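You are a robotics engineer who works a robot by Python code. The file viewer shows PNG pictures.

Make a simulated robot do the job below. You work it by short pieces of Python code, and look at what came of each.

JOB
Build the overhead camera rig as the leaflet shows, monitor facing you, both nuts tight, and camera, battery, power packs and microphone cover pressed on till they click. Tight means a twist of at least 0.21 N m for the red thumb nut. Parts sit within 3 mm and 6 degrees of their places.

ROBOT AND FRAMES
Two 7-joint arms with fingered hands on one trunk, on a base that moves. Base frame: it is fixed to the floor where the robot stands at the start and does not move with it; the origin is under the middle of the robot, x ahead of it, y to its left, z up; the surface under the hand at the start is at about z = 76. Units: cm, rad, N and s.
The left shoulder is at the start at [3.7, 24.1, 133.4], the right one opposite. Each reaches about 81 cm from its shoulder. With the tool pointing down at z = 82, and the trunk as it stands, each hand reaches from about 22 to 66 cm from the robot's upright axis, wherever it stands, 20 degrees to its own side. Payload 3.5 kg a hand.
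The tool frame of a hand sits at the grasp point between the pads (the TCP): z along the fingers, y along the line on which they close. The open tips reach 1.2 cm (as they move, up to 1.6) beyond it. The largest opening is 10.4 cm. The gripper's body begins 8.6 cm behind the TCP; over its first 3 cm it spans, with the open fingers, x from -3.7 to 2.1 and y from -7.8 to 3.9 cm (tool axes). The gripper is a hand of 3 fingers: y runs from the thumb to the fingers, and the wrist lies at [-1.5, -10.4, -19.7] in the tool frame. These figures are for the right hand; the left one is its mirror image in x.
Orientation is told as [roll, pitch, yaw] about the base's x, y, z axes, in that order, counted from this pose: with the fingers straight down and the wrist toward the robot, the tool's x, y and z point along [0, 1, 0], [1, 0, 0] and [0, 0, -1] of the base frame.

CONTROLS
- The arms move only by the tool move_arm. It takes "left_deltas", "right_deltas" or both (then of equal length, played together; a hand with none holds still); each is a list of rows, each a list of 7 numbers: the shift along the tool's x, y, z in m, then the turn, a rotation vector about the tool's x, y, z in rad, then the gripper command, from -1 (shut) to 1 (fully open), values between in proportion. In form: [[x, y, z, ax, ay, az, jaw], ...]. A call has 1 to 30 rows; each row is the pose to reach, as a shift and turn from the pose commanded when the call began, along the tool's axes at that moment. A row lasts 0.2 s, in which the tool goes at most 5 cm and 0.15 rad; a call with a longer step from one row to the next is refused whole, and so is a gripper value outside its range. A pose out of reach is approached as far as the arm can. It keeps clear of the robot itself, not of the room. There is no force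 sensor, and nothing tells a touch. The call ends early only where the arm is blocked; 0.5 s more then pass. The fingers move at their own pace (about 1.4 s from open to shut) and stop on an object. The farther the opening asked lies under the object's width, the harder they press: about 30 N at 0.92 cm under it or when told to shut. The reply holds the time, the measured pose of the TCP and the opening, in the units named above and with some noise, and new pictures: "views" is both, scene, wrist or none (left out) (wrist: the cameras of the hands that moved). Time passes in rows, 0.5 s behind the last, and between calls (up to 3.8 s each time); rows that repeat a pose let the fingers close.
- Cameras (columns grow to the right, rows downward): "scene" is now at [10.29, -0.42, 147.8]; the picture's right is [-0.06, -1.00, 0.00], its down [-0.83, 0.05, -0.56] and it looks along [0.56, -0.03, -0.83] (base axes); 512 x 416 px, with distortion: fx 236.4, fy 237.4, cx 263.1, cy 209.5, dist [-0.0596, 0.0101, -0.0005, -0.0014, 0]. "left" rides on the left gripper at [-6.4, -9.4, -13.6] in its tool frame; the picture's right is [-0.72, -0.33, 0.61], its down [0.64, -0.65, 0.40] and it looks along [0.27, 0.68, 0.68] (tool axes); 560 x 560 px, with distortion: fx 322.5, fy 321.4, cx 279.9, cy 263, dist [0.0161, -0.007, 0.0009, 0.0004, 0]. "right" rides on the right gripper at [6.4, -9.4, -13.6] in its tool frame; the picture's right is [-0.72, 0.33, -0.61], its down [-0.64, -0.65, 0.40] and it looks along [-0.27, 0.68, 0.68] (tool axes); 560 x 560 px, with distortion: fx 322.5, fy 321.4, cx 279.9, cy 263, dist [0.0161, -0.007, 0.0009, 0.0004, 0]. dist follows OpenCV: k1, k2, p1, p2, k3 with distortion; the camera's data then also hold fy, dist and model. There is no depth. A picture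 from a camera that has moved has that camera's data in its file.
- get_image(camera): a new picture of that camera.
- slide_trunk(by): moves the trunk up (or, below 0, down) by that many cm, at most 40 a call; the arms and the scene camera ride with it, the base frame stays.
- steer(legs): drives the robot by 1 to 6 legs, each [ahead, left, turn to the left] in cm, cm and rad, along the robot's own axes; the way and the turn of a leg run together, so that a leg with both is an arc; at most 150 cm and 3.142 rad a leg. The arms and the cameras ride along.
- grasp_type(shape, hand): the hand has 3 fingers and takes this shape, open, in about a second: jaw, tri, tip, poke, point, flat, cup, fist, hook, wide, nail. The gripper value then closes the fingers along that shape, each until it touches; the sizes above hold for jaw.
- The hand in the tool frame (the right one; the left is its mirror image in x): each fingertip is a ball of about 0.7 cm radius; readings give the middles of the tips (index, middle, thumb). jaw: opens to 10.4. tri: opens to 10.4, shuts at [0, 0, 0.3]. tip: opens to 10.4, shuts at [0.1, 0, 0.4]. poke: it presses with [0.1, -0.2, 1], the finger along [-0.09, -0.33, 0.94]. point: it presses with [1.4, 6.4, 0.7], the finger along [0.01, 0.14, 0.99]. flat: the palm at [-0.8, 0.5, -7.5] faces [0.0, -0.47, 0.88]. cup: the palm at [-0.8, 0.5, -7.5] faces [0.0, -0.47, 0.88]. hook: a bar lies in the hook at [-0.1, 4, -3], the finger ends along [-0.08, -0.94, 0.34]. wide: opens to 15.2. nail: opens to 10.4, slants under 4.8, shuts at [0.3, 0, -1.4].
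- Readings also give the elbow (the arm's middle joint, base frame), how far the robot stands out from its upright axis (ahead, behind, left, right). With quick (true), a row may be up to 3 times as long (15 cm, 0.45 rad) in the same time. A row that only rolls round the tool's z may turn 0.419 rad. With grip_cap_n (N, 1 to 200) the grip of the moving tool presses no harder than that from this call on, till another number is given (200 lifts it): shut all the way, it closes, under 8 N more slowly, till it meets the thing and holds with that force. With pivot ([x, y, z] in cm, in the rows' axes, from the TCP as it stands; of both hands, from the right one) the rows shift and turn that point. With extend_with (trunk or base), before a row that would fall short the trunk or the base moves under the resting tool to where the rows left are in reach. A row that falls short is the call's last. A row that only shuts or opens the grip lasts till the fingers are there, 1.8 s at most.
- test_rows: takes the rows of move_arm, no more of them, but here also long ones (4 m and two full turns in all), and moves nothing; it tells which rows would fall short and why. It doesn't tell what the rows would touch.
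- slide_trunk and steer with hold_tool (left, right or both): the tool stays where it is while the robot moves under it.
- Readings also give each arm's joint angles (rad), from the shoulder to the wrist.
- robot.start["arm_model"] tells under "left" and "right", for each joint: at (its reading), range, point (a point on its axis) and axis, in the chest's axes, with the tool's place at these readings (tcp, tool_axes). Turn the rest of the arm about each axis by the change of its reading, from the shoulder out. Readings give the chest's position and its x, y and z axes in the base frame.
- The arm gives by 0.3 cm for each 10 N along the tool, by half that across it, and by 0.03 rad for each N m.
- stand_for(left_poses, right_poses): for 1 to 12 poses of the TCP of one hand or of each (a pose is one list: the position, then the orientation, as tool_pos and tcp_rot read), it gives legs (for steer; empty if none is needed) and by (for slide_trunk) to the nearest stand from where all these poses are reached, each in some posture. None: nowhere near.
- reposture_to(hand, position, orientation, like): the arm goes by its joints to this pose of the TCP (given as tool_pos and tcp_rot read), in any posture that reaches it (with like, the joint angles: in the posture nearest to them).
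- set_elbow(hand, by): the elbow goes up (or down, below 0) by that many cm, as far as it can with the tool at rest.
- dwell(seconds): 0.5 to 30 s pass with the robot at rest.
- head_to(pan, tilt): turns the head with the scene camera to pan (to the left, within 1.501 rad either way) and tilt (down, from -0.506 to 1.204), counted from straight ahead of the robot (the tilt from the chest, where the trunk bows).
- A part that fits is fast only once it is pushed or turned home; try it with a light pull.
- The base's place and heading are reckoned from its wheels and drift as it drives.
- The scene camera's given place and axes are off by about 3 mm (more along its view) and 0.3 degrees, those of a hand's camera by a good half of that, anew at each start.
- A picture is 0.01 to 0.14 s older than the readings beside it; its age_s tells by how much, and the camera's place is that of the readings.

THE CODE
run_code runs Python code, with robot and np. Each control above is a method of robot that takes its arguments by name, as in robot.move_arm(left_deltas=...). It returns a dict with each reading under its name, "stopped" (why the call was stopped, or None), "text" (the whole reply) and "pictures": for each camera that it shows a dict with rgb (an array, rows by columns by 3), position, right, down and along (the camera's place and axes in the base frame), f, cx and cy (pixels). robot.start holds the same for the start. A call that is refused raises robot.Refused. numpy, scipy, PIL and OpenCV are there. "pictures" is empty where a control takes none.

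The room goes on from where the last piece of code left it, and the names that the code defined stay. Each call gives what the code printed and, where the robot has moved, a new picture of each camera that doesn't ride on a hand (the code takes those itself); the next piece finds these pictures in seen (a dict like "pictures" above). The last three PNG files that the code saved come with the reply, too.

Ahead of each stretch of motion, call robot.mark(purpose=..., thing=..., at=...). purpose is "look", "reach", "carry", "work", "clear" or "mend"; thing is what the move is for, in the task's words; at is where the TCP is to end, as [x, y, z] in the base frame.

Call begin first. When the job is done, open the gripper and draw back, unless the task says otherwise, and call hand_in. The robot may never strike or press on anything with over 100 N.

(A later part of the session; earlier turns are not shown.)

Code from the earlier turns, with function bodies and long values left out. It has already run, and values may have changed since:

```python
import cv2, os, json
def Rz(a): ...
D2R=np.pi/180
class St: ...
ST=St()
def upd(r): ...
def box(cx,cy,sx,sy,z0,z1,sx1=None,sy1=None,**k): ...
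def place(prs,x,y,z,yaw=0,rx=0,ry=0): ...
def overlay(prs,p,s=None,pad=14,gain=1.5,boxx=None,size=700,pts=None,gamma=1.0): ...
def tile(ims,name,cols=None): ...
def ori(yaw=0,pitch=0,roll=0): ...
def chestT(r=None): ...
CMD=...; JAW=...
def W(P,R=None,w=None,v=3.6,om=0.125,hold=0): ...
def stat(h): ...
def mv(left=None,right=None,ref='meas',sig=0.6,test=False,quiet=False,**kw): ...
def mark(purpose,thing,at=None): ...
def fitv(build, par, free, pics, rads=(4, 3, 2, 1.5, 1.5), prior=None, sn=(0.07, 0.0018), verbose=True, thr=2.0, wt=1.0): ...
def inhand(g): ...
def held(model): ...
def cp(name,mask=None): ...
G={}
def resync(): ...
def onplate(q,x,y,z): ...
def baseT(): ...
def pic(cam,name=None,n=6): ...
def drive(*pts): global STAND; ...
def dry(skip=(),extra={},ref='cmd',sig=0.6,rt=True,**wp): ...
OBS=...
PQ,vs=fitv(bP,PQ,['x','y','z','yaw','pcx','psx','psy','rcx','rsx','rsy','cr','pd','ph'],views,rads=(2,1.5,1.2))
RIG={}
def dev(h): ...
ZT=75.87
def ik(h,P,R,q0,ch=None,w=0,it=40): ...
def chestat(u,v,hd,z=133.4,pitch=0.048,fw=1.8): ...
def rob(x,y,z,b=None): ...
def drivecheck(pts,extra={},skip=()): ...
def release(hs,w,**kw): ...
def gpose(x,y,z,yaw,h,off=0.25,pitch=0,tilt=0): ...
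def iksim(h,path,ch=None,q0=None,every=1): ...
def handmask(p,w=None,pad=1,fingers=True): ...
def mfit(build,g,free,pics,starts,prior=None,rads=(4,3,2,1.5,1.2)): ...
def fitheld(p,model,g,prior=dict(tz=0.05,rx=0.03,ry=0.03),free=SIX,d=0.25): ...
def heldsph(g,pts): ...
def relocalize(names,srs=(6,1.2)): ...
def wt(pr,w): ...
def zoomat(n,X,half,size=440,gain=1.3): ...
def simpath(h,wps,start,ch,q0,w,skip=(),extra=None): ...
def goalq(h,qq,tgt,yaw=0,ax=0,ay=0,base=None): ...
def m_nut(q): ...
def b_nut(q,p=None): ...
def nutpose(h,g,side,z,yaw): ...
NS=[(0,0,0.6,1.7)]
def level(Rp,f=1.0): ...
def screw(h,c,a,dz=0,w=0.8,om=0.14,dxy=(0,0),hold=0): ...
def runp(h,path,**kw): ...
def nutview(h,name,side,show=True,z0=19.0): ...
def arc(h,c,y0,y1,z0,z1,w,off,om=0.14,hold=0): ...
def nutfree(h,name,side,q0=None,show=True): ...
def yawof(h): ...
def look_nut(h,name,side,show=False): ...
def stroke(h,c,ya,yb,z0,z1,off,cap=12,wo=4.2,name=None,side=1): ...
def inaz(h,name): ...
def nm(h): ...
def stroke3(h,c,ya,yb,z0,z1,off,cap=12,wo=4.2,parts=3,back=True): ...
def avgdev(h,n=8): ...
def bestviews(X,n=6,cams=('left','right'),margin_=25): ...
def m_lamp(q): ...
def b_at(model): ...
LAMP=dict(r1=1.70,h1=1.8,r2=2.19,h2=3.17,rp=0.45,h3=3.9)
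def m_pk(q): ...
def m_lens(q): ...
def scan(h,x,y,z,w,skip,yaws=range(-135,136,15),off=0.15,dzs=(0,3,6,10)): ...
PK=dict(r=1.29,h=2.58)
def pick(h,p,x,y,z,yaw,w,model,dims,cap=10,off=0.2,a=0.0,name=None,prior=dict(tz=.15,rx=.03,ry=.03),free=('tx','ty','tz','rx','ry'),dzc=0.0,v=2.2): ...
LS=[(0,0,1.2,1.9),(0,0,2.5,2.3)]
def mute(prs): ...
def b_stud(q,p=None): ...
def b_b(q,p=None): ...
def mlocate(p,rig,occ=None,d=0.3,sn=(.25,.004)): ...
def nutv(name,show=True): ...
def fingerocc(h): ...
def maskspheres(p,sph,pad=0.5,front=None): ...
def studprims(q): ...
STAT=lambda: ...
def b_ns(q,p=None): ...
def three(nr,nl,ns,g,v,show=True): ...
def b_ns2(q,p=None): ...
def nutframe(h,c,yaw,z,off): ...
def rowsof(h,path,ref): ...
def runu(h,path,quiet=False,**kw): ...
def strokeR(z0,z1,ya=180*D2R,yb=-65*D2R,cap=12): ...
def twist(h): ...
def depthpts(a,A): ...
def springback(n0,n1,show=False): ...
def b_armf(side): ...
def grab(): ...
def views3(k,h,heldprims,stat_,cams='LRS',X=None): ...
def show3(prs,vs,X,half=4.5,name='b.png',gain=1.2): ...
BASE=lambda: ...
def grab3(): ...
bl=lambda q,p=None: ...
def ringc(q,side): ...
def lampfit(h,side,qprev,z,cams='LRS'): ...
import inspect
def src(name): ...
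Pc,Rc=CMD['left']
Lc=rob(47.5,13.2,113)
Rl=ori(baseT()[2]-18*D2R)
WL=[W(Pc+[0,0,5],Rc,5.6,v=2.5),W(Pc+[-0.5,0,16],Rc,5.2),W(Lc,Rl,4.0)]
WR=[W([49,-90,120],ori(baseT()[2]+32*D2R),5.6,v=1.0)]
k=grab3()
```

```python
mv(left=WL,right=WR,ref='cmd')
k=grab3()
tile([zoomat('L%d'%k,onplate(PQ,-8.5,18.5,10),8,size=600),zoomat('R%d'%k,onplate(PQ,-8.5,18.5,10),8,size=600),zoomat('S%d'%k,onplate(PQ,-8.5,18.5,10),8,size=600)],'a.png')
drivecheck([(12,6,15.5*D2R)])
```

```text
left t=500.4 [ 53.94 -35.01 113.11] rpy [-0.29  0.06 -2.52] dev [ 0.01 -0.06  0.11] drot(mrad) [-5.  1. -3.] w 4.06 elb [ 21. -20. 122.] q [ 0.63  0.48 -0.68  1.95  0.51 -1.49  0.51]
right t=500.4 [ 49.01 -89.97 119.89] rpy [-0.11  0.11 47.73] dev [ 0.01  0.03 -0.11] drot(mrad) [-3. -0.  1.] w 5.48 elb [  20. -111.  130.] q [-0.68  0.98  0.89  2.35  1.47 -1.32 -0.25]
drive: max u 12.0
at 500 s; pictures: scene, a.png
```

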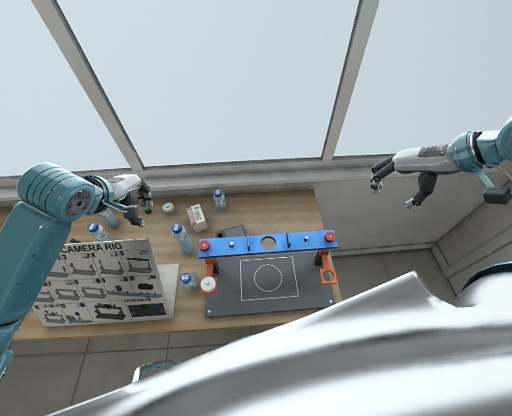

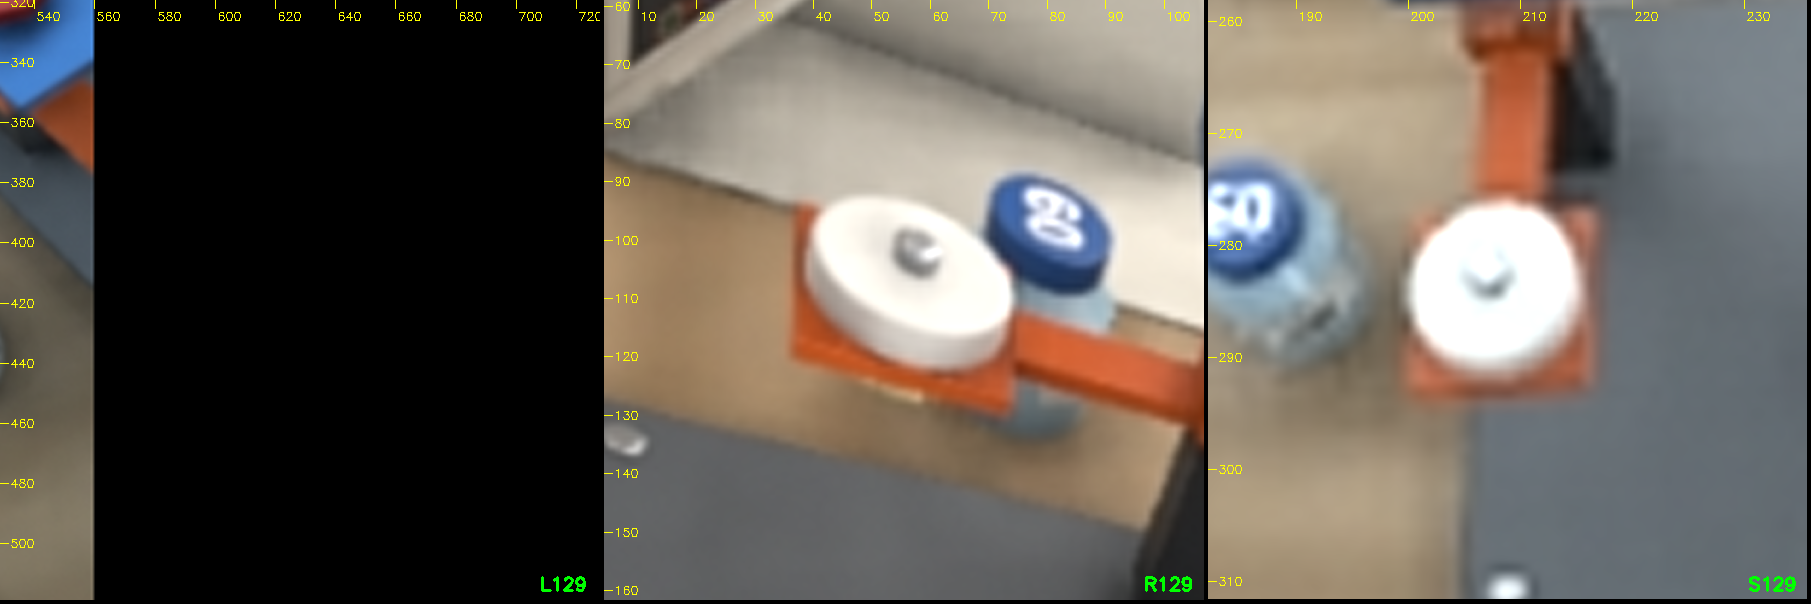

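```python
RIG['lampL']=OBS['lampL']
mark('reach','green power pack',[54.45,31,ZT+1.7])
drive((12,6,baseT()[2]))
upd(robot.slide_trunk(by=-10)); resync(); stat('left'); stat('right')
k=grab3()
relocalize(['S%d'%k,'L%d'%k,'R%d'%k]); resync(); print(baseT(),CMD['left'][0],CMD['right'][0])
tile([cp('L%d'%k)['rgb'],cp('R%d'%k)['rgb']],'a.png')
```

```text
t 504.4 baseT [12.36  6.99] 0.255 chest [ 12.81   7.09 142.96] out [54.2, 24.0, 43.8, 57.2]
  left T [ 54.85  31.99 113.03] rpyT(deg) [-0.34  0.11 -3.15] w 4.06 elb [ 22.65  47.49 121.56] q [0.632, 0.485, -0.677, 1.944, 0.508, -1.489, 0.504]
  right T [ 49.22 -22.86 119.97] rpyT(deg) [-0.23  0.17 47.1 ] w 5.48 elb [ 19.67 -43.17 129.89] q [-0.681, 0.977, 0.89, 2.353, 1.468, -1.321, -0.253]
left t=506.3 [ 54.84  32.01 103.13] rpy [-0.34  0.11 -3.15] dev [0. 0. 0.] drot(mrad) [0. 0. 0.] w 4.06 elb [ 23.  46. 110.] q [ 0.58  0.43 -0.59  2.    0.45 -1.55  0.44]
right t=506.3 [ 49.3  -23.08 110.05] rpy [-0.34  0.17 47.1 ] dev [0. 0. 0.] drot(mrad) [0. 0. 0.] w 5.48 elb [ 20. -41. 116.] q [-0.5   0.85  0.87  2.38  1.44 -1.49 -0.29]
reloc [-0.25 -0.97  0.01] n [80 17 50] of 153 med 0.05
reloc [ 0.01 -0.    0.  ] n [80 17 51] of 148 med 0.04
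base [12.11  6.04  0.26]
[12.11  6.04  0.26] [ 54.4   31.36 103.13] [ 49.28 -23.76 110.05]
at 506 s; pictures: scene, a.png
```

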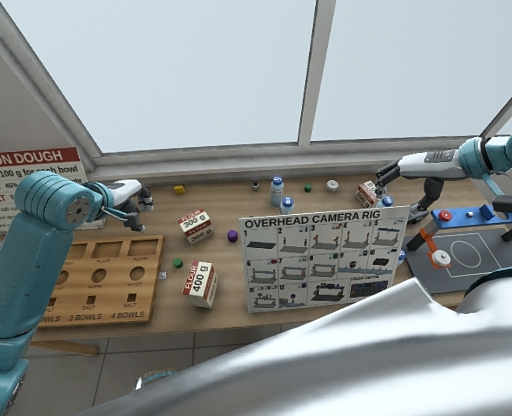

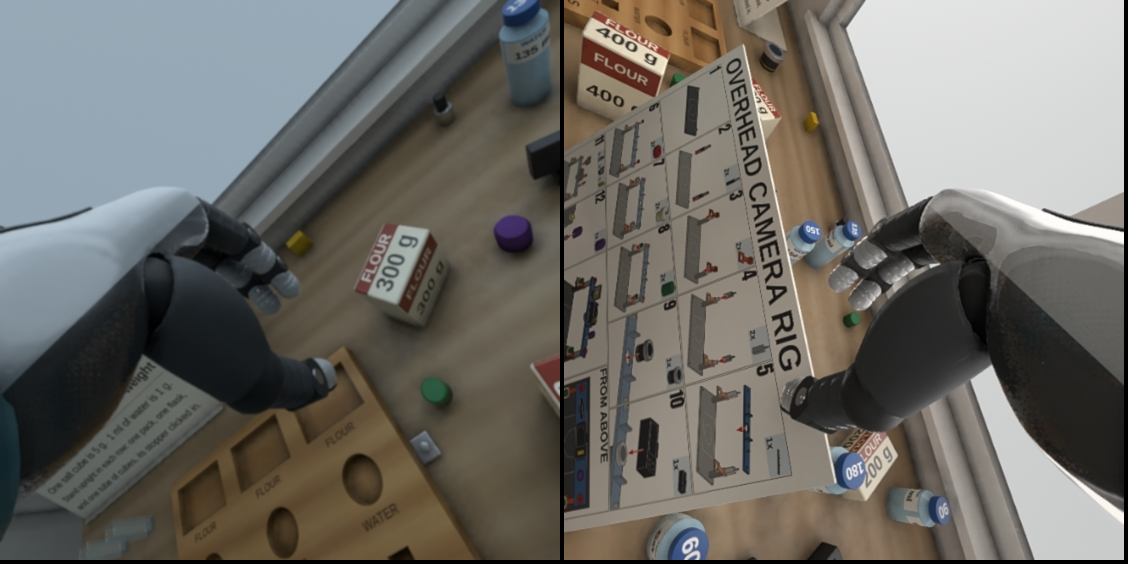

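```python
print(PK)
qp=mfit(b_at(m_pk),dict(PK,x=54.45,y=31.0),['x','y'],[handmask(cp('L%d'%k))],[{},{'x':.4},{'x':-.4},{'y':.4},{'y':-.4}])
pL=cp('L%d'%k)
def hit(p,uv,z):
    d=cv2.undistortPoints(np.array([[uv]],np.float64),np.array([[p['f'],0,p['cx']],[0,p.get('fy',p['f']),p['cy']],[0,0,1.]]),np.array(p['dist'],float))[0,0]
    r=d[0]*p['right']+d[1]*p['down']+p['along']; return p['position']+r*(z-p['position'][2])/r[2]
xs=hit(pL,(426,447),ZT+0.5); print('stopper',xs)
OBS['stopper']=[box(xs[0],xs[1],2.8,2.8,ZT,ZT+1.5)]
Pg,Rg=gpose(qp['x'],qp['y'],ZT+1.8,-3*D2R,'left',off=0.2)
dry(left=[W(Pg+[0,0,10],Rg,4.0),W(Pg,Rg,4.0)],skip=('pk2','table'))
```

```text
{'r': 1.29, 'h': 2.58}
score 0.47 {'x': 54.267, 'y': 31.077}
stopper [50.76 35.61 76.37]
left n 9 end [54.26 30.88 77.67] rpy [ 0.  0. -3.] ikerr 0.00 q [ 0.36  0.3  -0.73  1.3   0.21 -0.75  0.38] elb [ 18.  40. 106.] | f300 2.2(finger@8), f400 2.4(cam@8), stopper 2.4(thumb@8), tray 4.0(finger@7)
arm-arm 36.1
every row is in reach
at 506 s; pictures: scene
```

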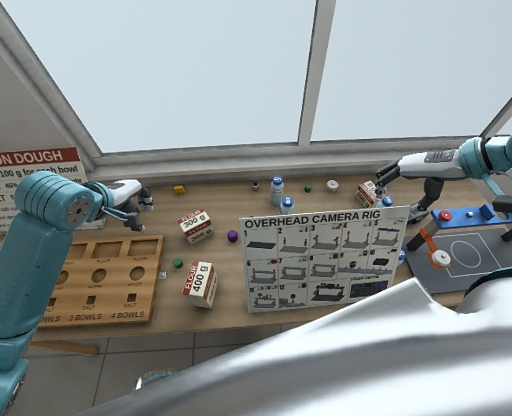

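```python
mv(left=[W(Pg+[0,0,4.5],Rg,4.0)],ref='cmd')
n=nm('left'); p=pic('left',n)
qp2,vv=fitv(b_at(m_pk),dict(qp),['x','y'],[handmask(p),handmask(cp('L%d'%k))],sn=(.04,.001))
tile([overlay(b_at(m_pk)(qp2),vv[0],size=700,pad=40),overlay(b_at(m_pk)(qp2),vv[1],size=700,pad=20)],'a.png')
```

```text
left t=508.4 [54.23 30.97 81.97] rpy [ 0.11 -0.11 -2.72] dev [-0.03  0.09 -0.2 ] drot(mrad) [ 2. -2.  5.] w 4.05 elb [ 18.  41. 106.] q [ 0.35  0.34 -0.7   1.48  0.22 -0.9   0.39]
fit: x=54.227(0.038), y=31.063(0.037) | rms 0.28 n 249
    L131 [-0.06 -0.04 -0.04] [ 0.4 -0.6  0.1]
    L130 [ 0.02  0.01 -0.  ] [-0.2  0.4 -0.1]
at 508 s; pictures: scene, a.png
```

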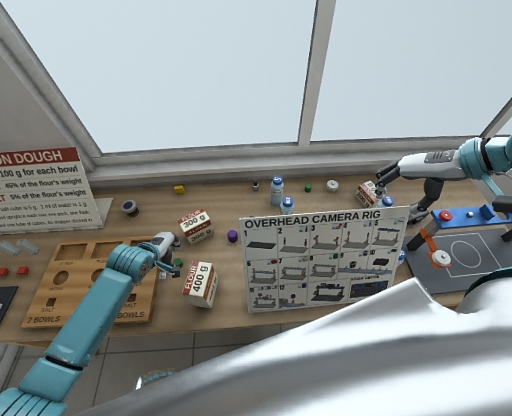

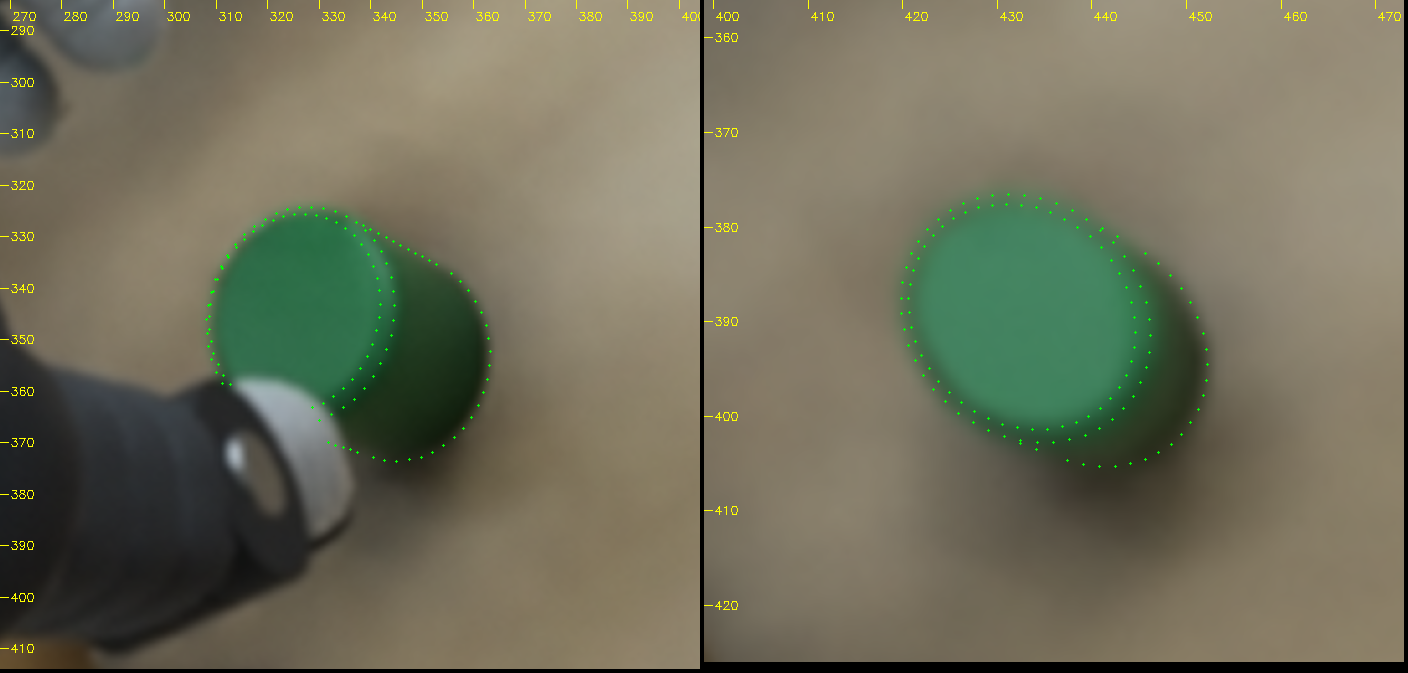

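```python
g,p=pick('left',p,qp2['x'],qp2['y'],ZT+1.95,-3*D2R,4.0,m_pk,PK,cap=20,off=0.2)
print(dev('left'))
```

```text
to [54.27 30.86 77.82]
left t=509.6 [54.35 30.79 77.67] rpy [ 0.11 -0.11 -3.23] dev [ 0.08 -0.08 -0.15] drot(mrad) [ 4. -4.  0.] w 4.05 elb [ 18.  40. 105.] q [ 0.35  0.3  -0.72  1.3   0.21 -0.75  0.36]
left t=511.0 [54.32 30.79 77.67] rpy [ 0.11 -0.06 -3.23] dev [ 0.06 -0.07 -0.15] drot(mrad) [ 4. -3.  0.] w 1.72 elb [ 18.  40. 105.] q [ 0.35  0.3  -0.72  1.3   0.21 -0.75  0.36]
tips [[-0.63, 1.4, 0.4], [1.12, 1.51, 0.4], [-0.09, -1.7, 0.32]]
guess tz 1.89
score 0.44 {'tx': 0.357, 'ty': 0.183, 'tz': 2.009, 'rx': 0.023, 'ry': -0.008}
[ 0.06 -0.07 -0.15]
at 511 s; pictures: scene, left.png
```

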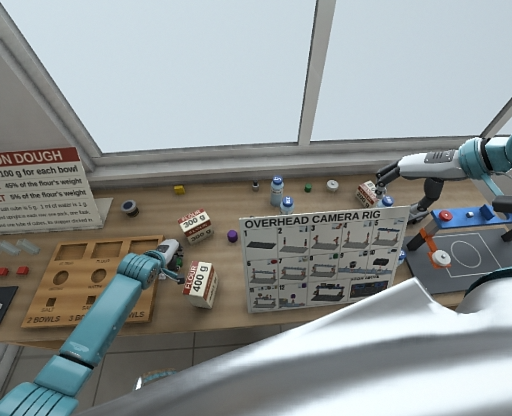

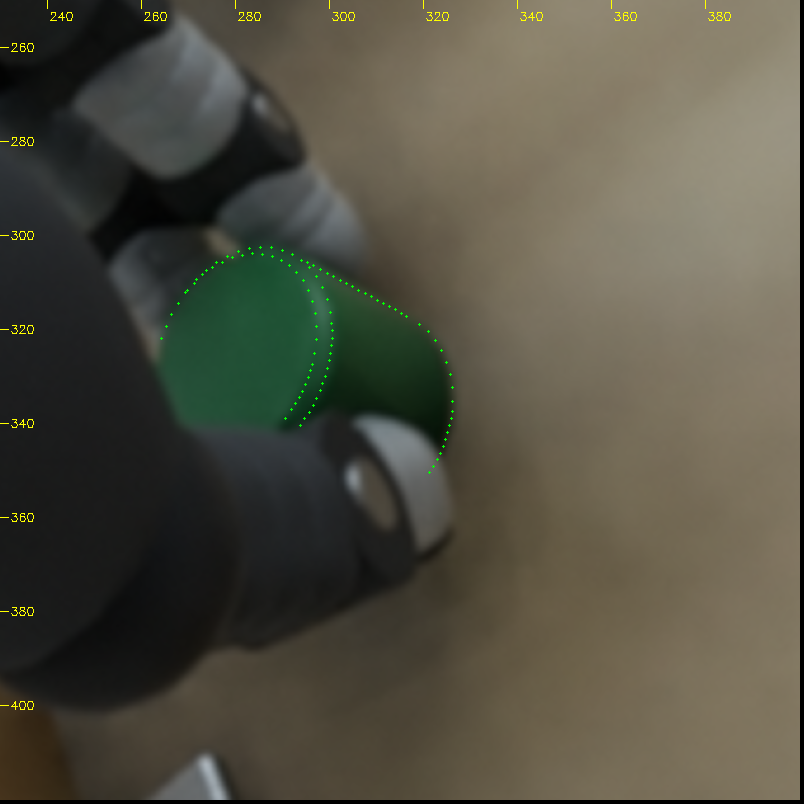

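```python
OBS.pop('pk2',None)
PS_=[(0,0,0.7,1.4),(0,0,1.9,1.4)]
EX={'left':heldsph(G['left'],PS_)}
b=baseT(); PR,RR=CMD['right']; relP=Rz(-b[2])@(PR-[b[0],b[1],0]); relR=Rz(-b[2])@RR
qR=np.array(ST.r['right_joint angles'])
for st in [(12,-22,65),(12,-25,65),(12.5,-24,70),(12.5,-28,60),(13,-30,55)]:
    print(st); ch=chestat(st[0],st[1],st[2]*D2R,133)
    for yaw in(90,97):
        Pg,Rg=gpose(81.58,-25.41,ZT+3.2,yaw*D2R,'right',off=0.2)
        P0=np.array([st[0],st[1],0])+Rz(st[2]*D2R)@relP
        simpath('right',[(np.array([76,Pg[1],106]),Rg),(Pg+[0,0,15],Rg),(Pg,Rg)],(P0,Rz(st[2]*D2R)@relR),ch,qR,5.6,skip=('lamp1','table'))
```

```text
(12, -22, 65)
  q [ 0.36  0.88  0.26  0.09  1.57 -1.16 -2.02] err 0.69 marg 0.06 j4 maxdq 0.44 pk1 2.7(finger), wall 3.3(finger), f200 5.1(thumb), leaflet 7.3(upper)
  q [ 0.12  0.92  0.    0.43  1.92 -1.15 -1.92] err 2.56 marg 0.16 j4 maxdq 0.39 pk1 2.7(finger), wall 3.4(wrist), f200 5.5(thumb), leaflet 8.0(upper)
(12, -25, 65)
  q [ 0.33  0.84  0.35  0.24  1.45 -1.14 -1.9 ] err 0.25 marg 0.20 j4 maxdq 0.35 pk1 2.7(finger), wall 3.3(finger), f200 5.1(thumb), b180 7.3(cam)
  q [ 0.24  0.88  0.02  0.37  1.79 -1.15 -1.91] err 2.57 marg 0.22 j4 maxdq 0.34 pk1 2.7(finger), wall 3.4(wrist), f200 5.5(thumb), leaflet 8.1(upper)
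(12.5, -24, 70)
  q [ 0.08  0.83  0.64  0.36  1.41 -1.19 -1.89] err 0.00 marg 0.19 j4 maxdq 0.31 pk1 2.7(finger), wall 3.3(finger), f200 5.1(thumb), leaflet 6.6(upper)
  q [ 0.27  0.92  0.23  0.07  1.69 -1.23 -2.12] err 0.99 marg 0.03 j4 maxdq 0.42 pk1 2.7(finger), wall 3.4(wrist), f200 5.5(thumb), leaflet 8.0(upper)
(12.5, -28, 60)
  q [ 0.51  0.77  0.09  0.24  1.48 -1.08 -1.82] err 0.27 marg 0.21 j4 maxdq 0.34 pk1 2.7(finger), wall 3.3(finger), f200 5.1(thumb), b180 7.3(cam)
  q [ 0.41  0.8  -0.07  0.42  1.64 -1.12 -1.8 ] err 2.00 marg 0.23 j4 maxdq 0.36 pk1 2.7(finger), wall 3.4(wrist), f200 5.5(thumb), b180 8.6(cam)
(13, -30, 55)
  q [ 0.76  0.66 -0.16  0.06  1.52 -1.03 -1.87] err 1.11 marg 0.02 j4 maxdq 0.43 pk1 2.7(finger), wall 3.3(finger), f200 5.1(thumb), b180 7.3(cam)
  q [ 0.77  0.67 -0.29  0.07  1.61 -1.12 -1.94] err 2.96 marg 0.04 j4 maxdq 0.42 pk1 2.7(finger), wall 3.4(wrist), f200 5.5(thumb), b180 8.6(cam)
at 511 s; pictures: none, as the robot has not moved
```

```python
print(chestT())
for st in [(12.5,-27,70,133),(13,-28,72,133),(12.5,-28,68,128),(12,-30,65,126),(12.5,-30,75,128)]:
    print(st); ch=chestat(st[0],st[1],st[2]*D2R,st[3])
    for yaw in(82,90):
        Pg,Rg=gpose(81.58,-25.41,ZT+3.2,yaw*D2R,'right',off=0.2)
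        P0=np.array([st[0],st[1],0])+Rz(st[2]*D2R)@relP
        simpath('right',[(np.array([76,Pg[1],104]),Rg),(Pg+[0,0,15],Rg),(Pg,Rg)],(P0,Rz(st[2]*D2R)@relR),ch,qR,5.6,skip=('lamp1','table'))
print(ST.r['text'][-1500:])
```

```text
(array([ 13.69,   6.47, 132.91]), array([[ 0.96, -0.26,  0.05],
       [ 0.26,  0.96,  0.01],
       [-0.05,  0.  ,  1.  ]]))
(12.5, -27, 70, 133)
  q [-0.04  0.73  0.65  0.67  1.38 -1.08 -1.57] err 0.00 marg 0.18 j4 maxdq 0.18 wall 2.8(finger), pk1 3.0(finger), f200 4.9(thumb), leaflet 5.7(upper)
  q [ 0.09  0.8   0.57  0.45  1.42 -1.15 -1.79] err 0.01 marg 0.19 j4 maxdq 0.26 pk1 2.7(finger), wall 3.3(finger), f200 5.1(thumb), leaflet 7.1(upper)
(13, -28, 72, 133)
  q [-0.11  0.69  0.71  0.75  1.37 -1.07 -1.53] err 0.01 marg 0.18 j4 maxdq 0.16 wall 2.8(finger), pk1 3.0(finger), f200 4.9(thumb), leaflet 5.7(upper)
  q [-0.01  0.76  0.64  0.57  1.41 -1.15 -1.72] err 0.01 marg 0.19 j4 maxdq 0.21 pk1 2.7(finger), wall 3.3(finger), f200 5.1(thumb), leaflet 6.7(upper)
(12.5, -28, 68, 128)
  q [-0.15  0.74  0.62  0.99  1.36 -1.11 -1.3 ] err 0.01 marg 0.19 j4 maxdq 0.11 wall 2.8(finger), pk1 3.0(finger), nutL 4.9(upper), f200 4.9(thumb)
  q [-0.08  0.79  0.55  0.87  1.43 -1.18 -1.47] err 0.01 marg 0.20 j4 maxdq 0.12 pk1 2.7(finger), wall 3.3(finger), f200 5.1(thumb), leaflet 6.0(upper)
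(12, -30, 65, 126)
  q [-0.06  0.83  0.41  1.02  1.42 -1.06 -1.19] err 0.00 marg 0.20 j4 maxdq 0.11 wall 2.8(finger), pk1 3.0(finger), nutL 4.1(upper), upL 4.6(upper)
  q [ 0.01  0.87  0.33  0.91  1.5  -1.13 -1.37] err 0.00 marg 0.21 j4 maxdq 0.11 pk1 2.7(finger), wall 3.3(finger), f200 5.1(thumb), nutL 5.4(upper)
(12.5, -30, 75, 128)
  q [-0.25  0.67  0.85  1.02  1.3  -1.16 -1.31] err 0.00 marg 0.17 j4 maxdq 0.11 wall 2.8(finger), pk1 3.0(finger), nutL 4.2(upper), upL 4.7(upper)
  q [-0.21  0.73  0.81  0.91  1.36 -1.23 -1.48] err 0.00 marg 0.17 j4 maxdq 0.12 pk1 2.7(finger), wall 3.3(finger), leaflet 5.0(upper), f200 5.1(thumb)
time_s: 511.0
left_tool_pos: [60.72, 18.56, 77.67]
left_tcp_rot: [0.002, -0.001, -0.253]
left_width: 1.72
left_shape: jaw
left_fingertips: [[-0.63, 1.4, 0.4], [1.12, 1.51, 0.4], [-0.09, -1.7, 0.32]]
left_joint angles: [0.354, 0.297, -0.717, 1.302, 0.208, -0.749, 0.361]
left_elbow: [26.9, 34.49, 105.44]
right_tool_pos: [45.18, -33.89, 110.02]
right_tcp_rot: [-0.004, 0.003, 0.633]
right_width: 5.48
right_shape: jaw
right_fingertips: [[0.6, 3.47, 0.41], [-1.13, 3.48, 0.32], [-0.03, -3.49, 0.37]]
right_joint angles: [-0.503, 0.85, 0.866, 2.382, 1.435, -1.489, -0.288]
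right_elbow: [13.31, -45.78, 116.4]
left joints allow a turn about the tool's z of: [1.222, -0.873]
trunk travel left (down, up): [-42.3, 33.1]
robot x, y, heading: [14.5, 2.53, 0.066]
stands out: [53.1, 24.0, 38.7, 55.2]
chest position: [16.12, 2.64, 132.91]
chest axes: [[0.9964, 0.069, -0.0498], [-0.0691, 0.9976, 0.0], [0.0497, 0.0034, 0.9988]]
head pan, tilt: [-0.351, 0.951]
at 511 s; pictures: none, as the robot has not moved
```

```python
Pc,Rc=CMD['left']
Lc=rob(44,16,110)
WL=[W(Pc+[0,0,12],Rc,JAW['left']),W(Lc,Rc,JAW['left'])]
dry(left=WL,extra=EX,skip=('table',))
mark('carry','green power pack',onplate(PQ,-8.5,18.5,13))
mv(left=WL,ref='cmd')
drivecheck([(12.5,-27,70*D2R)],EX)
drivecheck([(11.5,-10,42*D2R),(12.5,-27,70*D2R)],EX)
```

```text
left n 11 end [ 50.46  32.92 110.  ] rpy [-0.1  0.1 -3.2] ikerr 0.00 q [ 0.64  0.49 -0.48  2.2   0.6  -1.78  0.48] elb [ 23.  47. 112.] | stopper 2.4(held@0), f300 2.5(finger@0), f400 3.5(cam@0), tray 3.9(finger@0)
arm-arm 36.1
every row is in reach
left t=513.7 [ 50.41  32.79 109.91] rpy [-0.34  0.17 -3.29] dev [-0.05 -0.13 -0.09] drot(mrad) [-4.  2. -1.] w 1.69 elb [ 23.  48. 112.] q [ 0.65  0.49 -0.48  2.21  0.6  -1.78  0.48]
drive: max u 12.5 right/leaflet 6.4(finger)
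drive: max u 12.5 right/leaflet 6.4(finger)
at 514 s; pictures: scene
```

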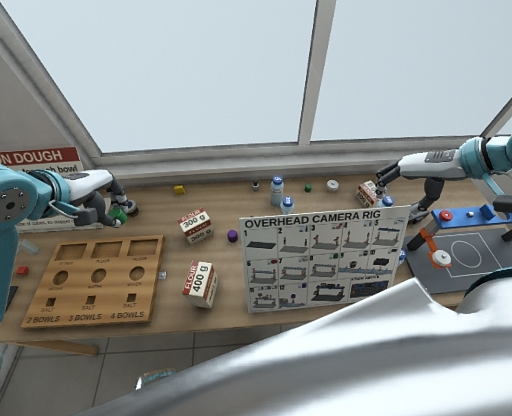

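```python
mark('reach','right lamp',[81.58,-25.41,ZT+3.2])
drive((12.5,-27,70*D2R))
k=grab3()
relocalize(['S%d'%k,'L%d'%k,'R%d'%k]); resync(); print(baseT(),CMD['left'][0],CMD['right'][0])
tile([cp('L%d'%k)['rgb'],cp('R%d'%k)['rgb']],'a.png')
```

```text
t 516.6 baseT [ 12.43 -27.31] 1.2186 chest [ 13.13 -25.77 132.87] out [49.9, 24.0, 44.4, 55.2]
  left T [ 12.89  19.38 109.99] rpyT(deg) [ 0.17  0.23 51.48] w 1.69 elb [-14.88   5.5  111.86] q [0.649, 0.496, -0.487, 2.208, 0.597, -1.782, 0.485]
  right T [ 58.39 -14.15 109.98] rpyT(deg) [ -0.29   0.23 102.25] w 5.48 elb [ 56.21 -48.07 116.44] q [-0.501, 0.852, 0.869, 2.382, 1.436, -1.491, -0.286]
reloc [-0.28  0.3  -0.  ] n [60 48 23] of 141 med 0.07
reloc [ 0.01 -0.01  0.  ] n [60 55 25] of 143 med 0.07
base [ 12.16 -27.02   1.22]
[ 12.16 -27.02   1.22] [ 12.64  19.67 109.99] [ 58.12 -13.89 109.98]
at 517 s; pictures: scene, a.png
```

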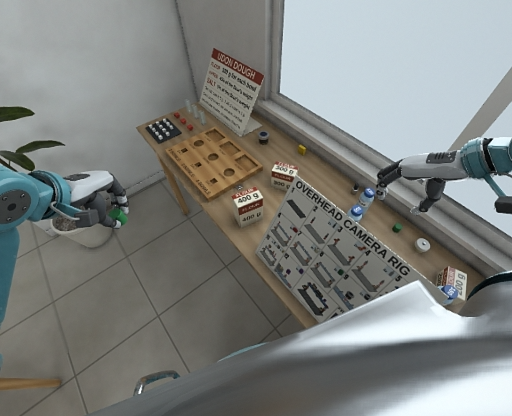

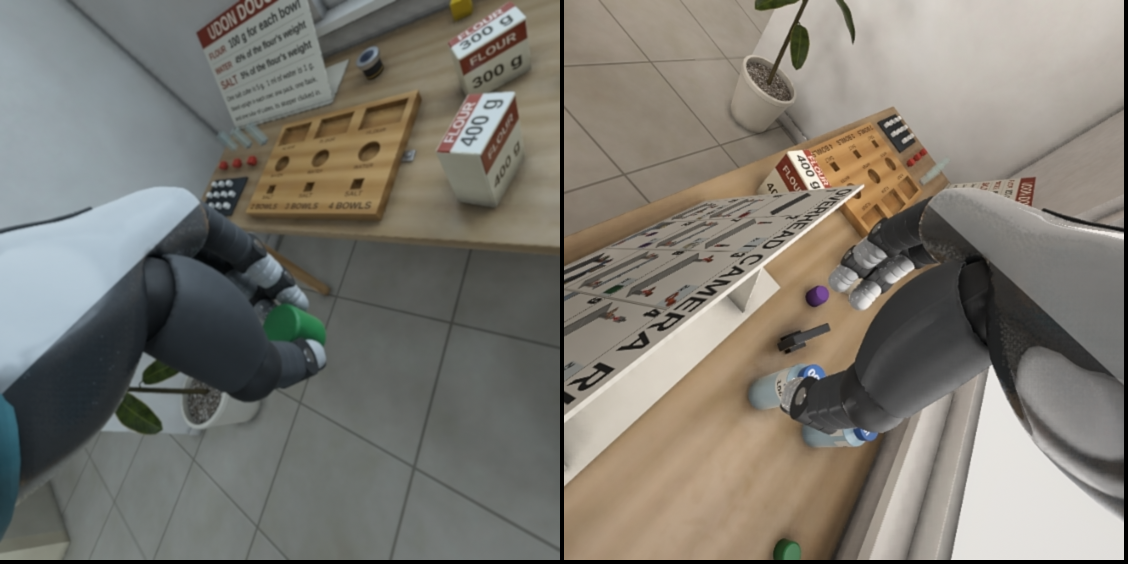

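```python
Pg,Rg=gpose(81.58,-25.41,ZT+3.25,85*D2R,'right',off=0.2)
WR=[W([74,-23,104],ori(90*D2R),5.6),W(Pg+[-0.5,0,14],Rg,5.6),W(Pg+[0,0,4.5],Rg,5.6)]
dry(right=WR+[W(Pg,Rg,5.6)],skip=('lamp1','table'))
```

```text
right n 15 end [ 81.38 -25.39  79.12] rpy [ 0.  0. 85.] ikerr 0.00 q [ 0.02  0.76  0.6   0.59  1.41 -1.1  -1.64] elb [ 57. -38. 112.] | pk1 2.9(finger@14), wall 3.0(finger@14)
arm-arm 36.1
every row is in reach
at 517 s; pictures: scene
```

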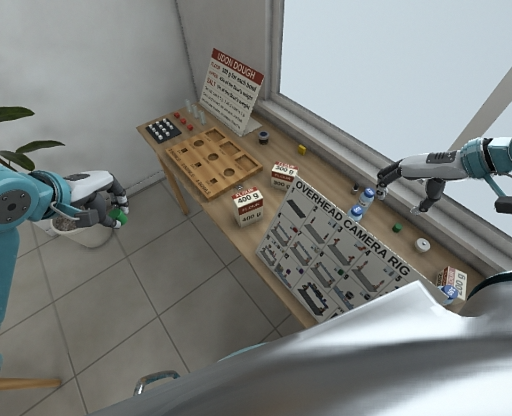

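```python
mv(right=WR,ref='cmd')
k=grab3(); p=cp('R%d'%k)
ql=mfit(b_at(m_lamp),dict(LAMP,x=81.58,y=-25.41),['x','y'],[handmask(p)],[{},{'x':.4},{'x':-.4},{'y':.4},{'y':-.4}])
qk=mfit(b_at(m_pk),dict(PK,x=82.14,y=-16.05),['x','y'],[handmask(p)],[{},{'x':.4},{'x':-.4},{'y':.4},{'y':-.4}])
tile([overlay(b_at(m_lamp)(ql),p,size=700,pad=40),p['rgb']],'a.png')
```

```text
right t=519.8 [ 81.29 -25.46  83.53] rpy [ 0.23 -0.06 85.26] dev [-0.09 -0.07 -0.09] drot(mrad) [1. 4. 5.] w 5.48 elb [ 56. -42. 112.] q [-0.16  0.75  0.68  0.91  1.39 -1.17 -1.42]
score 0.82 {'x': 81.505, 'y': -25.491}
score 0.75 {'x': 81.995, 'y': -16.181}
at 520 s; pictures: scene, a.png
```

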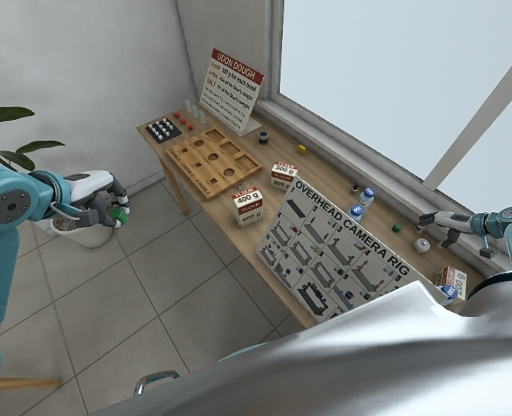

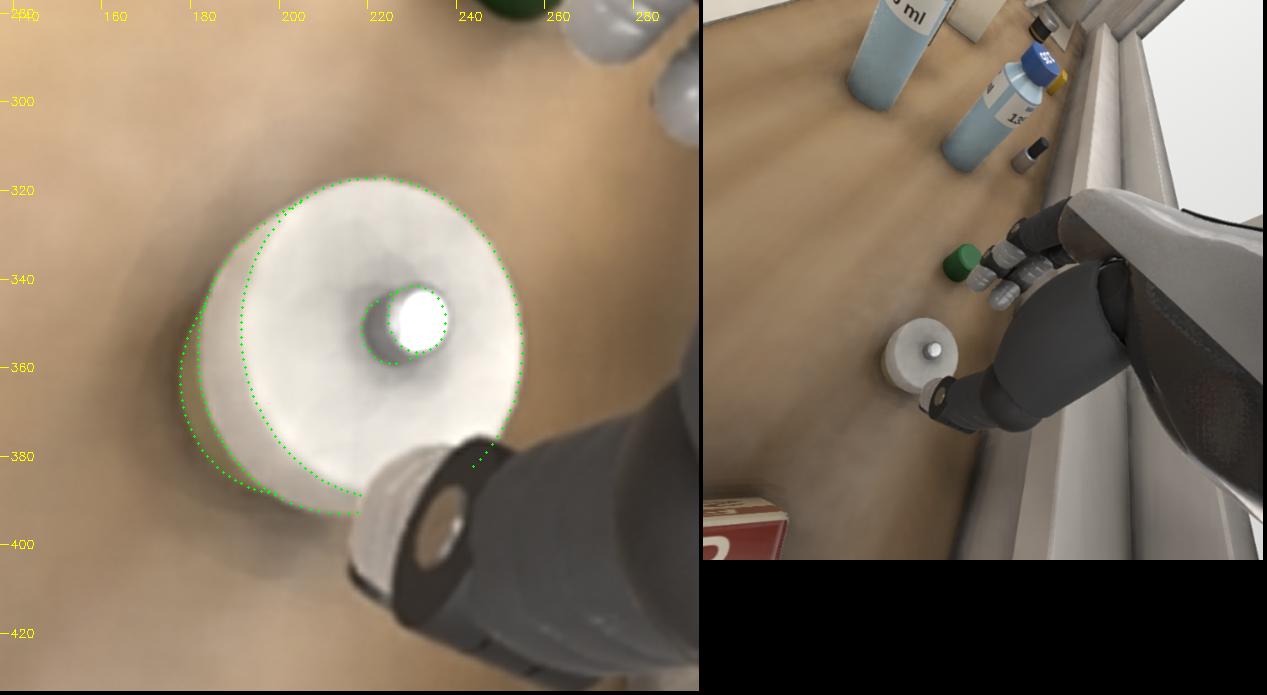

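```python
g,p=pick('right',p,ql['x'],ql['y'],ZT+3.2,85*D2R,5.6,m_lamp,LAMP,cap=10,off=0.2)
print(dev('right'))
```

```text
to [ 81.36 -25.44  79.07]
right t=521.1 [ 81.32 -25.4   79.19] rpy [-0.06 -0.17 84.92] dev [-0.04  0.04  0.12] drot(mrad) [2. 4. 4.] w 5.48 elb [ 57. -38. 111.] q [ 0.    0.74  0.63  0.62  1.39 -1.1  -1.64]
right t=522.5 [ 81.3  -25.45  79.18] rpy [-0.06 -0.06 84.92] dev [-0.06 -0.02  0.11] drot(mrad) [0. 4. 4.] w 3.68 elb [ 57. -38. 111.] q [ 0.    0.74  0.63  0.62  1.39 -1.1  -1.63]
tips [[0.54, 2.63, 0.44], [-1.18, 2.54, 0.3], [-0.04, -2.6, 0.28]]
guess tz 3.13
score 0.77 {'tx': -0.229, 'ty': 0.097, 'tz': 3.044, 'rx': 0.023, 'ry': -0.014}
[-0.06 -0.02  0.11]
at 522 s; pictures: scene, right.png
```

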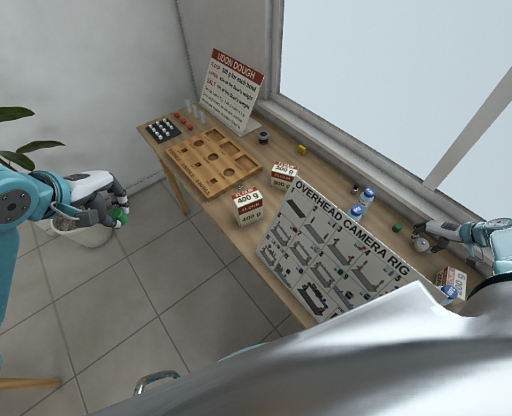

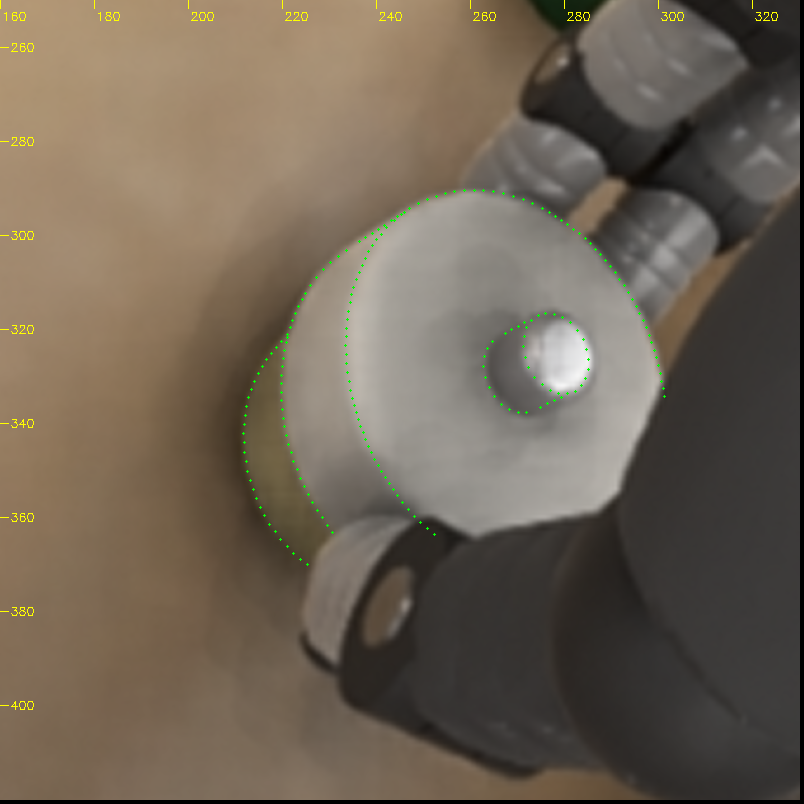

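```python
OBS.pop('lamp1',None)
OBS['pk1']=place(m_pk(PK),82.1,-16.1,ZT)
EX['right']=heldsph(G['right'],LS)
Pc,Rc=CMD['right']; w=JAW['right']
Rcar=rob(28,-38,111.5)
WR=[W(Pc+[-0.3,0,10],Rc,w),W([74,-23,105],ori(95*D2R),w),W(Rcar,ori(baseT()[2]+40*D2R),w)]
dry(right=WR,extra=EX,skip=('table',))
```

```text
right n 15 end [ 57.51 -13.91 111.5 ] rpy [  0.    0.  109.8] ikerr 0.01 q [-0.5   0.92  0.89  2.35  1.56 -1.5  -0.37] elb [ 58. -47. 118.] | wall 3.3(finger@0), pk1 3.6(held@0)
arm-arm 36.1
every row is in reach
at 522 s; pictures: scene
```

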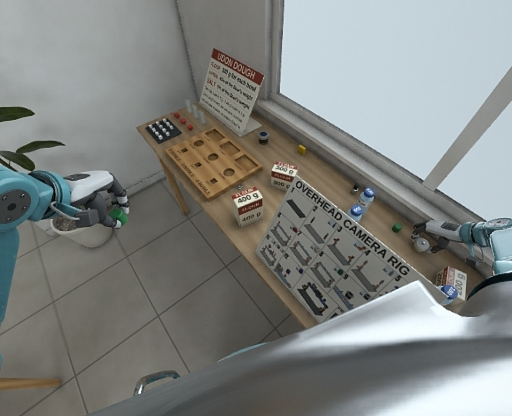

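```python
mark('carry','right lamp',onplate(PQ,-8.5,-18.5,11))
mv(right=WR,ref='cmd')
drivecheck([(11.5,-60,15*D2R)],EX)
drivecheck([(11.5,-44,42*D2R),(11.5,-60,15*D2R)],EX)
```

```text
right t=526.0 [ 57.47 -14.04 111.51] rpy [  0.    -0.23 109.61] dev [-0.04 -0.13  0.01] drot(mrad) [ 4.  1. -3.] w 3.64 elb [ 57. -48. 118.] q [-0.49  0.91  0.9   2.36  1.56 -1.51 -0.37]
drive: max u 15.9 left/leaflet 5.5(held), right/leaflet 7.3(held)
drive: max u 12.9 left/leaflet 5.5(held), right/leaflet 6.9(held)
at 526 s; pictures: scene
```

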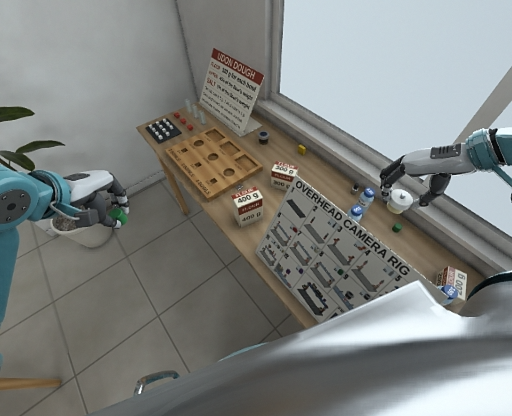

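```python
drive((11.5,-44,42*D2R),(11.5,-60,15*D2R))
upd(robot.slide_trunk(by=10)); resync()
k=grab3()
relocalize(['S%d'%k,'L%d'%k,'R%d'%k]); resync(); print(baseT(),CMD['left'][0],CMD['right'][0]); stat('left'); stat('right')
tile([cp('L%d'%k)['rgb'],cp('R%d'%k)['rgb']],'a.png')
```

```text
t 529.7 baseT [ 11.7  -60.23] 0.255 chest [ 13.48 -59.85 132.86] out [49.9, 24.0, 44.4, 56.1]
  left T [ 50.64 -34.05 110.  ] rpyT(deg) [ 0.17  0.11 -4.07] w 1.66 elb [ 22.85 -19.15 111.68] q [0.649, 0.494, -0.487, 2.208, 0.597, -1.784, 0.485]
  right T [ 48.12 -90.08 111.48] rpyT(deg) [ 0.11  0.06 54.26] w 3.64 elb [  20.84 -108.94  117.64] q [-0.492, 0.913, 0.894, 2.356, 1.562, -1.517, -0.365]
reloc [-0.04  0.18  0.01] n [61 31 26] of 123 med 0.06
reloc [-0.01  0.   -0.  ] n [61 38 27] of 127 med 0.05
base [ 11.64 -60.07   0.26]
[ 11.64 -60.07   0.26] [ 50.28 -33.6  119.84] [ 48.25 -89.64 121.42]
left t=531.5 [ 50.28 -33.6  119.84] rpy [ 0.17  0.23 -3.65] dev [0. 0. 0.] drot(mrad) [0. 0. 0.] w 1.71 elb [ 22. -19. 122.] q [ 0.65  0.51 -0.51  2.16  0.61 -1.74  0.49]
right t=531.5 [ 48.25 -89.64 121.42] rpy [ 0.11  0.06 54.68] dev [0. 0. 0.] drot(mrad) [0. 0. 0.] w 3.64 elb [  22. -108.  126.] q [-0.39  0.89  0.81  2.33  1.52 -1.58 -0.36]
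at 531 s; pictures: scene, a.png
```

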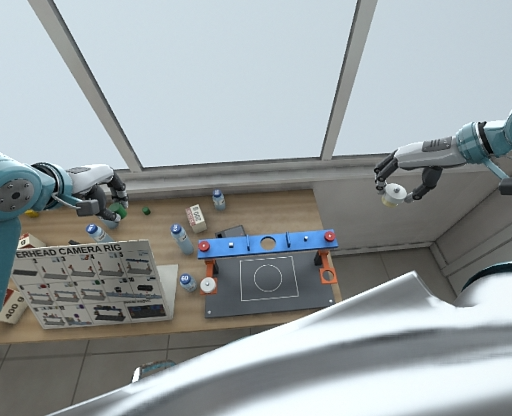

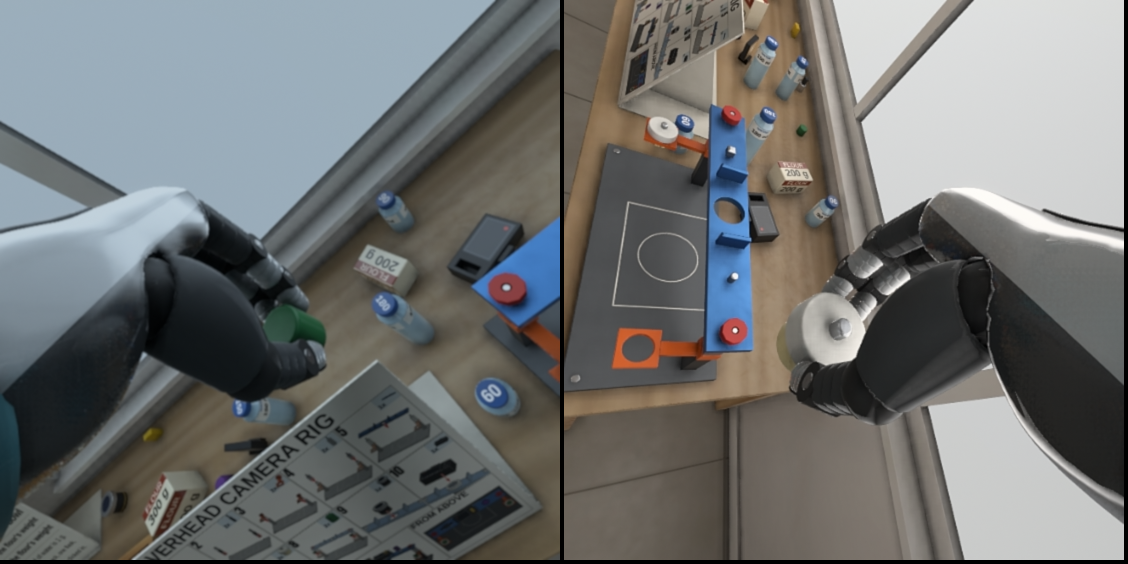

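```python
pR=handmask(cp('R%d'%k)); gR=G['right']=fitheld(cp('R%d'%k),m_lamp,G['right'],prior=dict(tz=.15,rx=.05,ry=.05),free=['tx','ty','tz','rx','ry'])
gL=G['left']=fitheld(cp('L%d'%k),m_pk,G['left'],prior=dict(tz=.1,rx=.03,ry=.03),free=['tx','ty','tz','rx','ry'])
vR=mlocate(pR,BASE(),held(m_lamp)(gR,pR))
qa0=dict(cx=0,cy=0,cz=0,a=0,dr=0)
qaR,vv=fitv(lambda q,p=None: BASE()+[wt(x,3) for x in b_armf(-1)(q)],qa0,['cx','cy','cz','a','dr'],[vR],prior=dict(cx=.1,cy=.1,cz=.1,dr=.02),sn=(.1,.002),wt=.3)
rc=ringc(qaR,-1); print('ring',rc)
def toolat(g,P,yaw,h):
    # tool pose that stands the held part upright at P with the hand at this yaw
    t,M=inhand(g); R=ori(yaw); Rp=level(R@M); R=Rp@M.T; return np.array(P,float)-R@t,R
PRh,RRh=toolat(gR,onplate(PQ,rc[0],rc[1],11.0),88*D2R,'right')
PLh,RLh=toolat(gL,onplate(PQ,-8.45,18.55,15.5),-88*D2R,'left')
print(PRh,PLh)
WR=[W(PRh+[-1,-1,14],RRh,JAW['right']),W(PRh,RRh,JAW['right'],v=2.5)]
WL=[W(PLh+[-0.5,0,12],RLh,JAW['left']),W(PLh,RLh,JAW['left'],v=2.5)]
dry(left=WL,right=WR,extra=EX,skip=('armR','lampL'))
```

```text
score 0.59 {'tx': -0.219, 'ty': 0.01, 'tz': 3.0, 'rx': 0.033, 'ry': 0.047}
score 0.56 {'tx': 0.409, 'ty': 0.056, 'tz': 1.925, 'rx': 0.04, 'ry': -0.011}
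view score 0.89 [-0.13 -0.08  0.04]
fit: cx=0.033(0.026), cy=-0.018(0.029), cz=-0.042(0.082), a=-0.043(0.003), dr=-0.007(0.012) | rms 0.12 n 1429
    R136 [-0.   -0.02 -0.01] [-0.4  0.1 -0.1]
ring [ -8.48 -18.15   9.61]
[ 44.14 -82.77  91.14] [ 44.2  -45.85  94.57]
left n 19 end [ 44.2  -45.85  94.57] rpy [  0.6  -2.3 -88. ] ikerr 0.01 q [ 0.48  0.39 -0.87  1.47  1.22 -1.21 -1.21] elb [ 20. -24. 118.] | rbridge 4.0(finger@18)
right n 13 end [ 44.14 -82.77  91.14] rpy [-2.7 -1.9 88. ] ikerr 0.01 q [-0.36  0.55  0.08  1.75  1.23 -1.19 -1.46] elb [  18. -100.  118.] | postR 2.7(held@12), rbridge 3.7(held@10)
arm-arm 28.2
every row is in reach
at 531 s; pictures: scene
```

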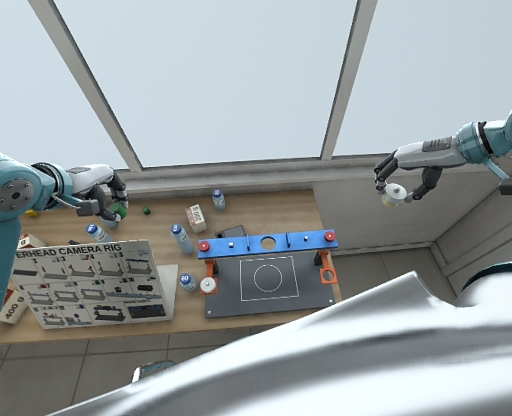

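```python
PRh,RRh=toolat(dict(gR,ry=0.015,rx=0.028),onplate(PQ,rc[0],rc[1],11.0),88*D2R,'right')
WR=[W(PRh+[-1,-1,14],RRh,JAW['right']),W(PRh,RRh,JAW['right'],v=2.0)]
mv(left=WL,right=WR,ref='cmd')
qq,vs=lampfit('right',-1,qaR,11.0)
```

```text
left t=535.6 [ 44.12 -45.87  94.6 ] rpy [  0.57  -2.41 -87.87] dev [-0.08 -0.02  0.03] drot(mrad) [-2.  1.  2.] w 1.7 elb [ 20. -23. 118.] q [ 0.48  0.39 -0.87  1.46  1.23 -1.2  -1.21]
right t=535.6 [ 44.24 -82.63  91.26] rpy [-0.97 -1.66 87.91] dev [0.   0.13 0.11] drot(mrad) [ 1. -2. -2.] w 3.61 elb [  19. -101.  118.] q [-0.33  0.58  0.05  1.73  1.25 -1.2  -1.42]
score 0.65 {'tx': -0.316, 'ty': 0.008, 'tz': 3.037, 'rx': 0.002, 'ry': -0.006}
view score 0.57 [-0.11 -0.13 -0.24]
view score 0.65 [-0.13 -0.31 -0.16]
view score 0.91 [-0.04  0.17 -0.01]
fit: px=-8.499(0.021), py=-18.285(0.022), pz=11.051(0.022), ax=0.027(0.005), ay=-0.026(0.005), cx=0.027(0.016), cy=0.031(0.013), cz=-0.056(0.022), a=-0.036(0.001), dr=-0.001(0.003) | rms 0.12 n 4086
    L137 [0.02 0.01 0.  ] [ 0.3 -0.2  0.8]
    R137 [ 0.01  0.01 -0.  ] [ 0.1 -0.2 -0.2]
    S137 [-0.01  0.01 -0.  ] [0.1 0.2 0.5]
ring [ -8.48 -18.16   9.65]
at 536 s; pictures: scene, b.png
```

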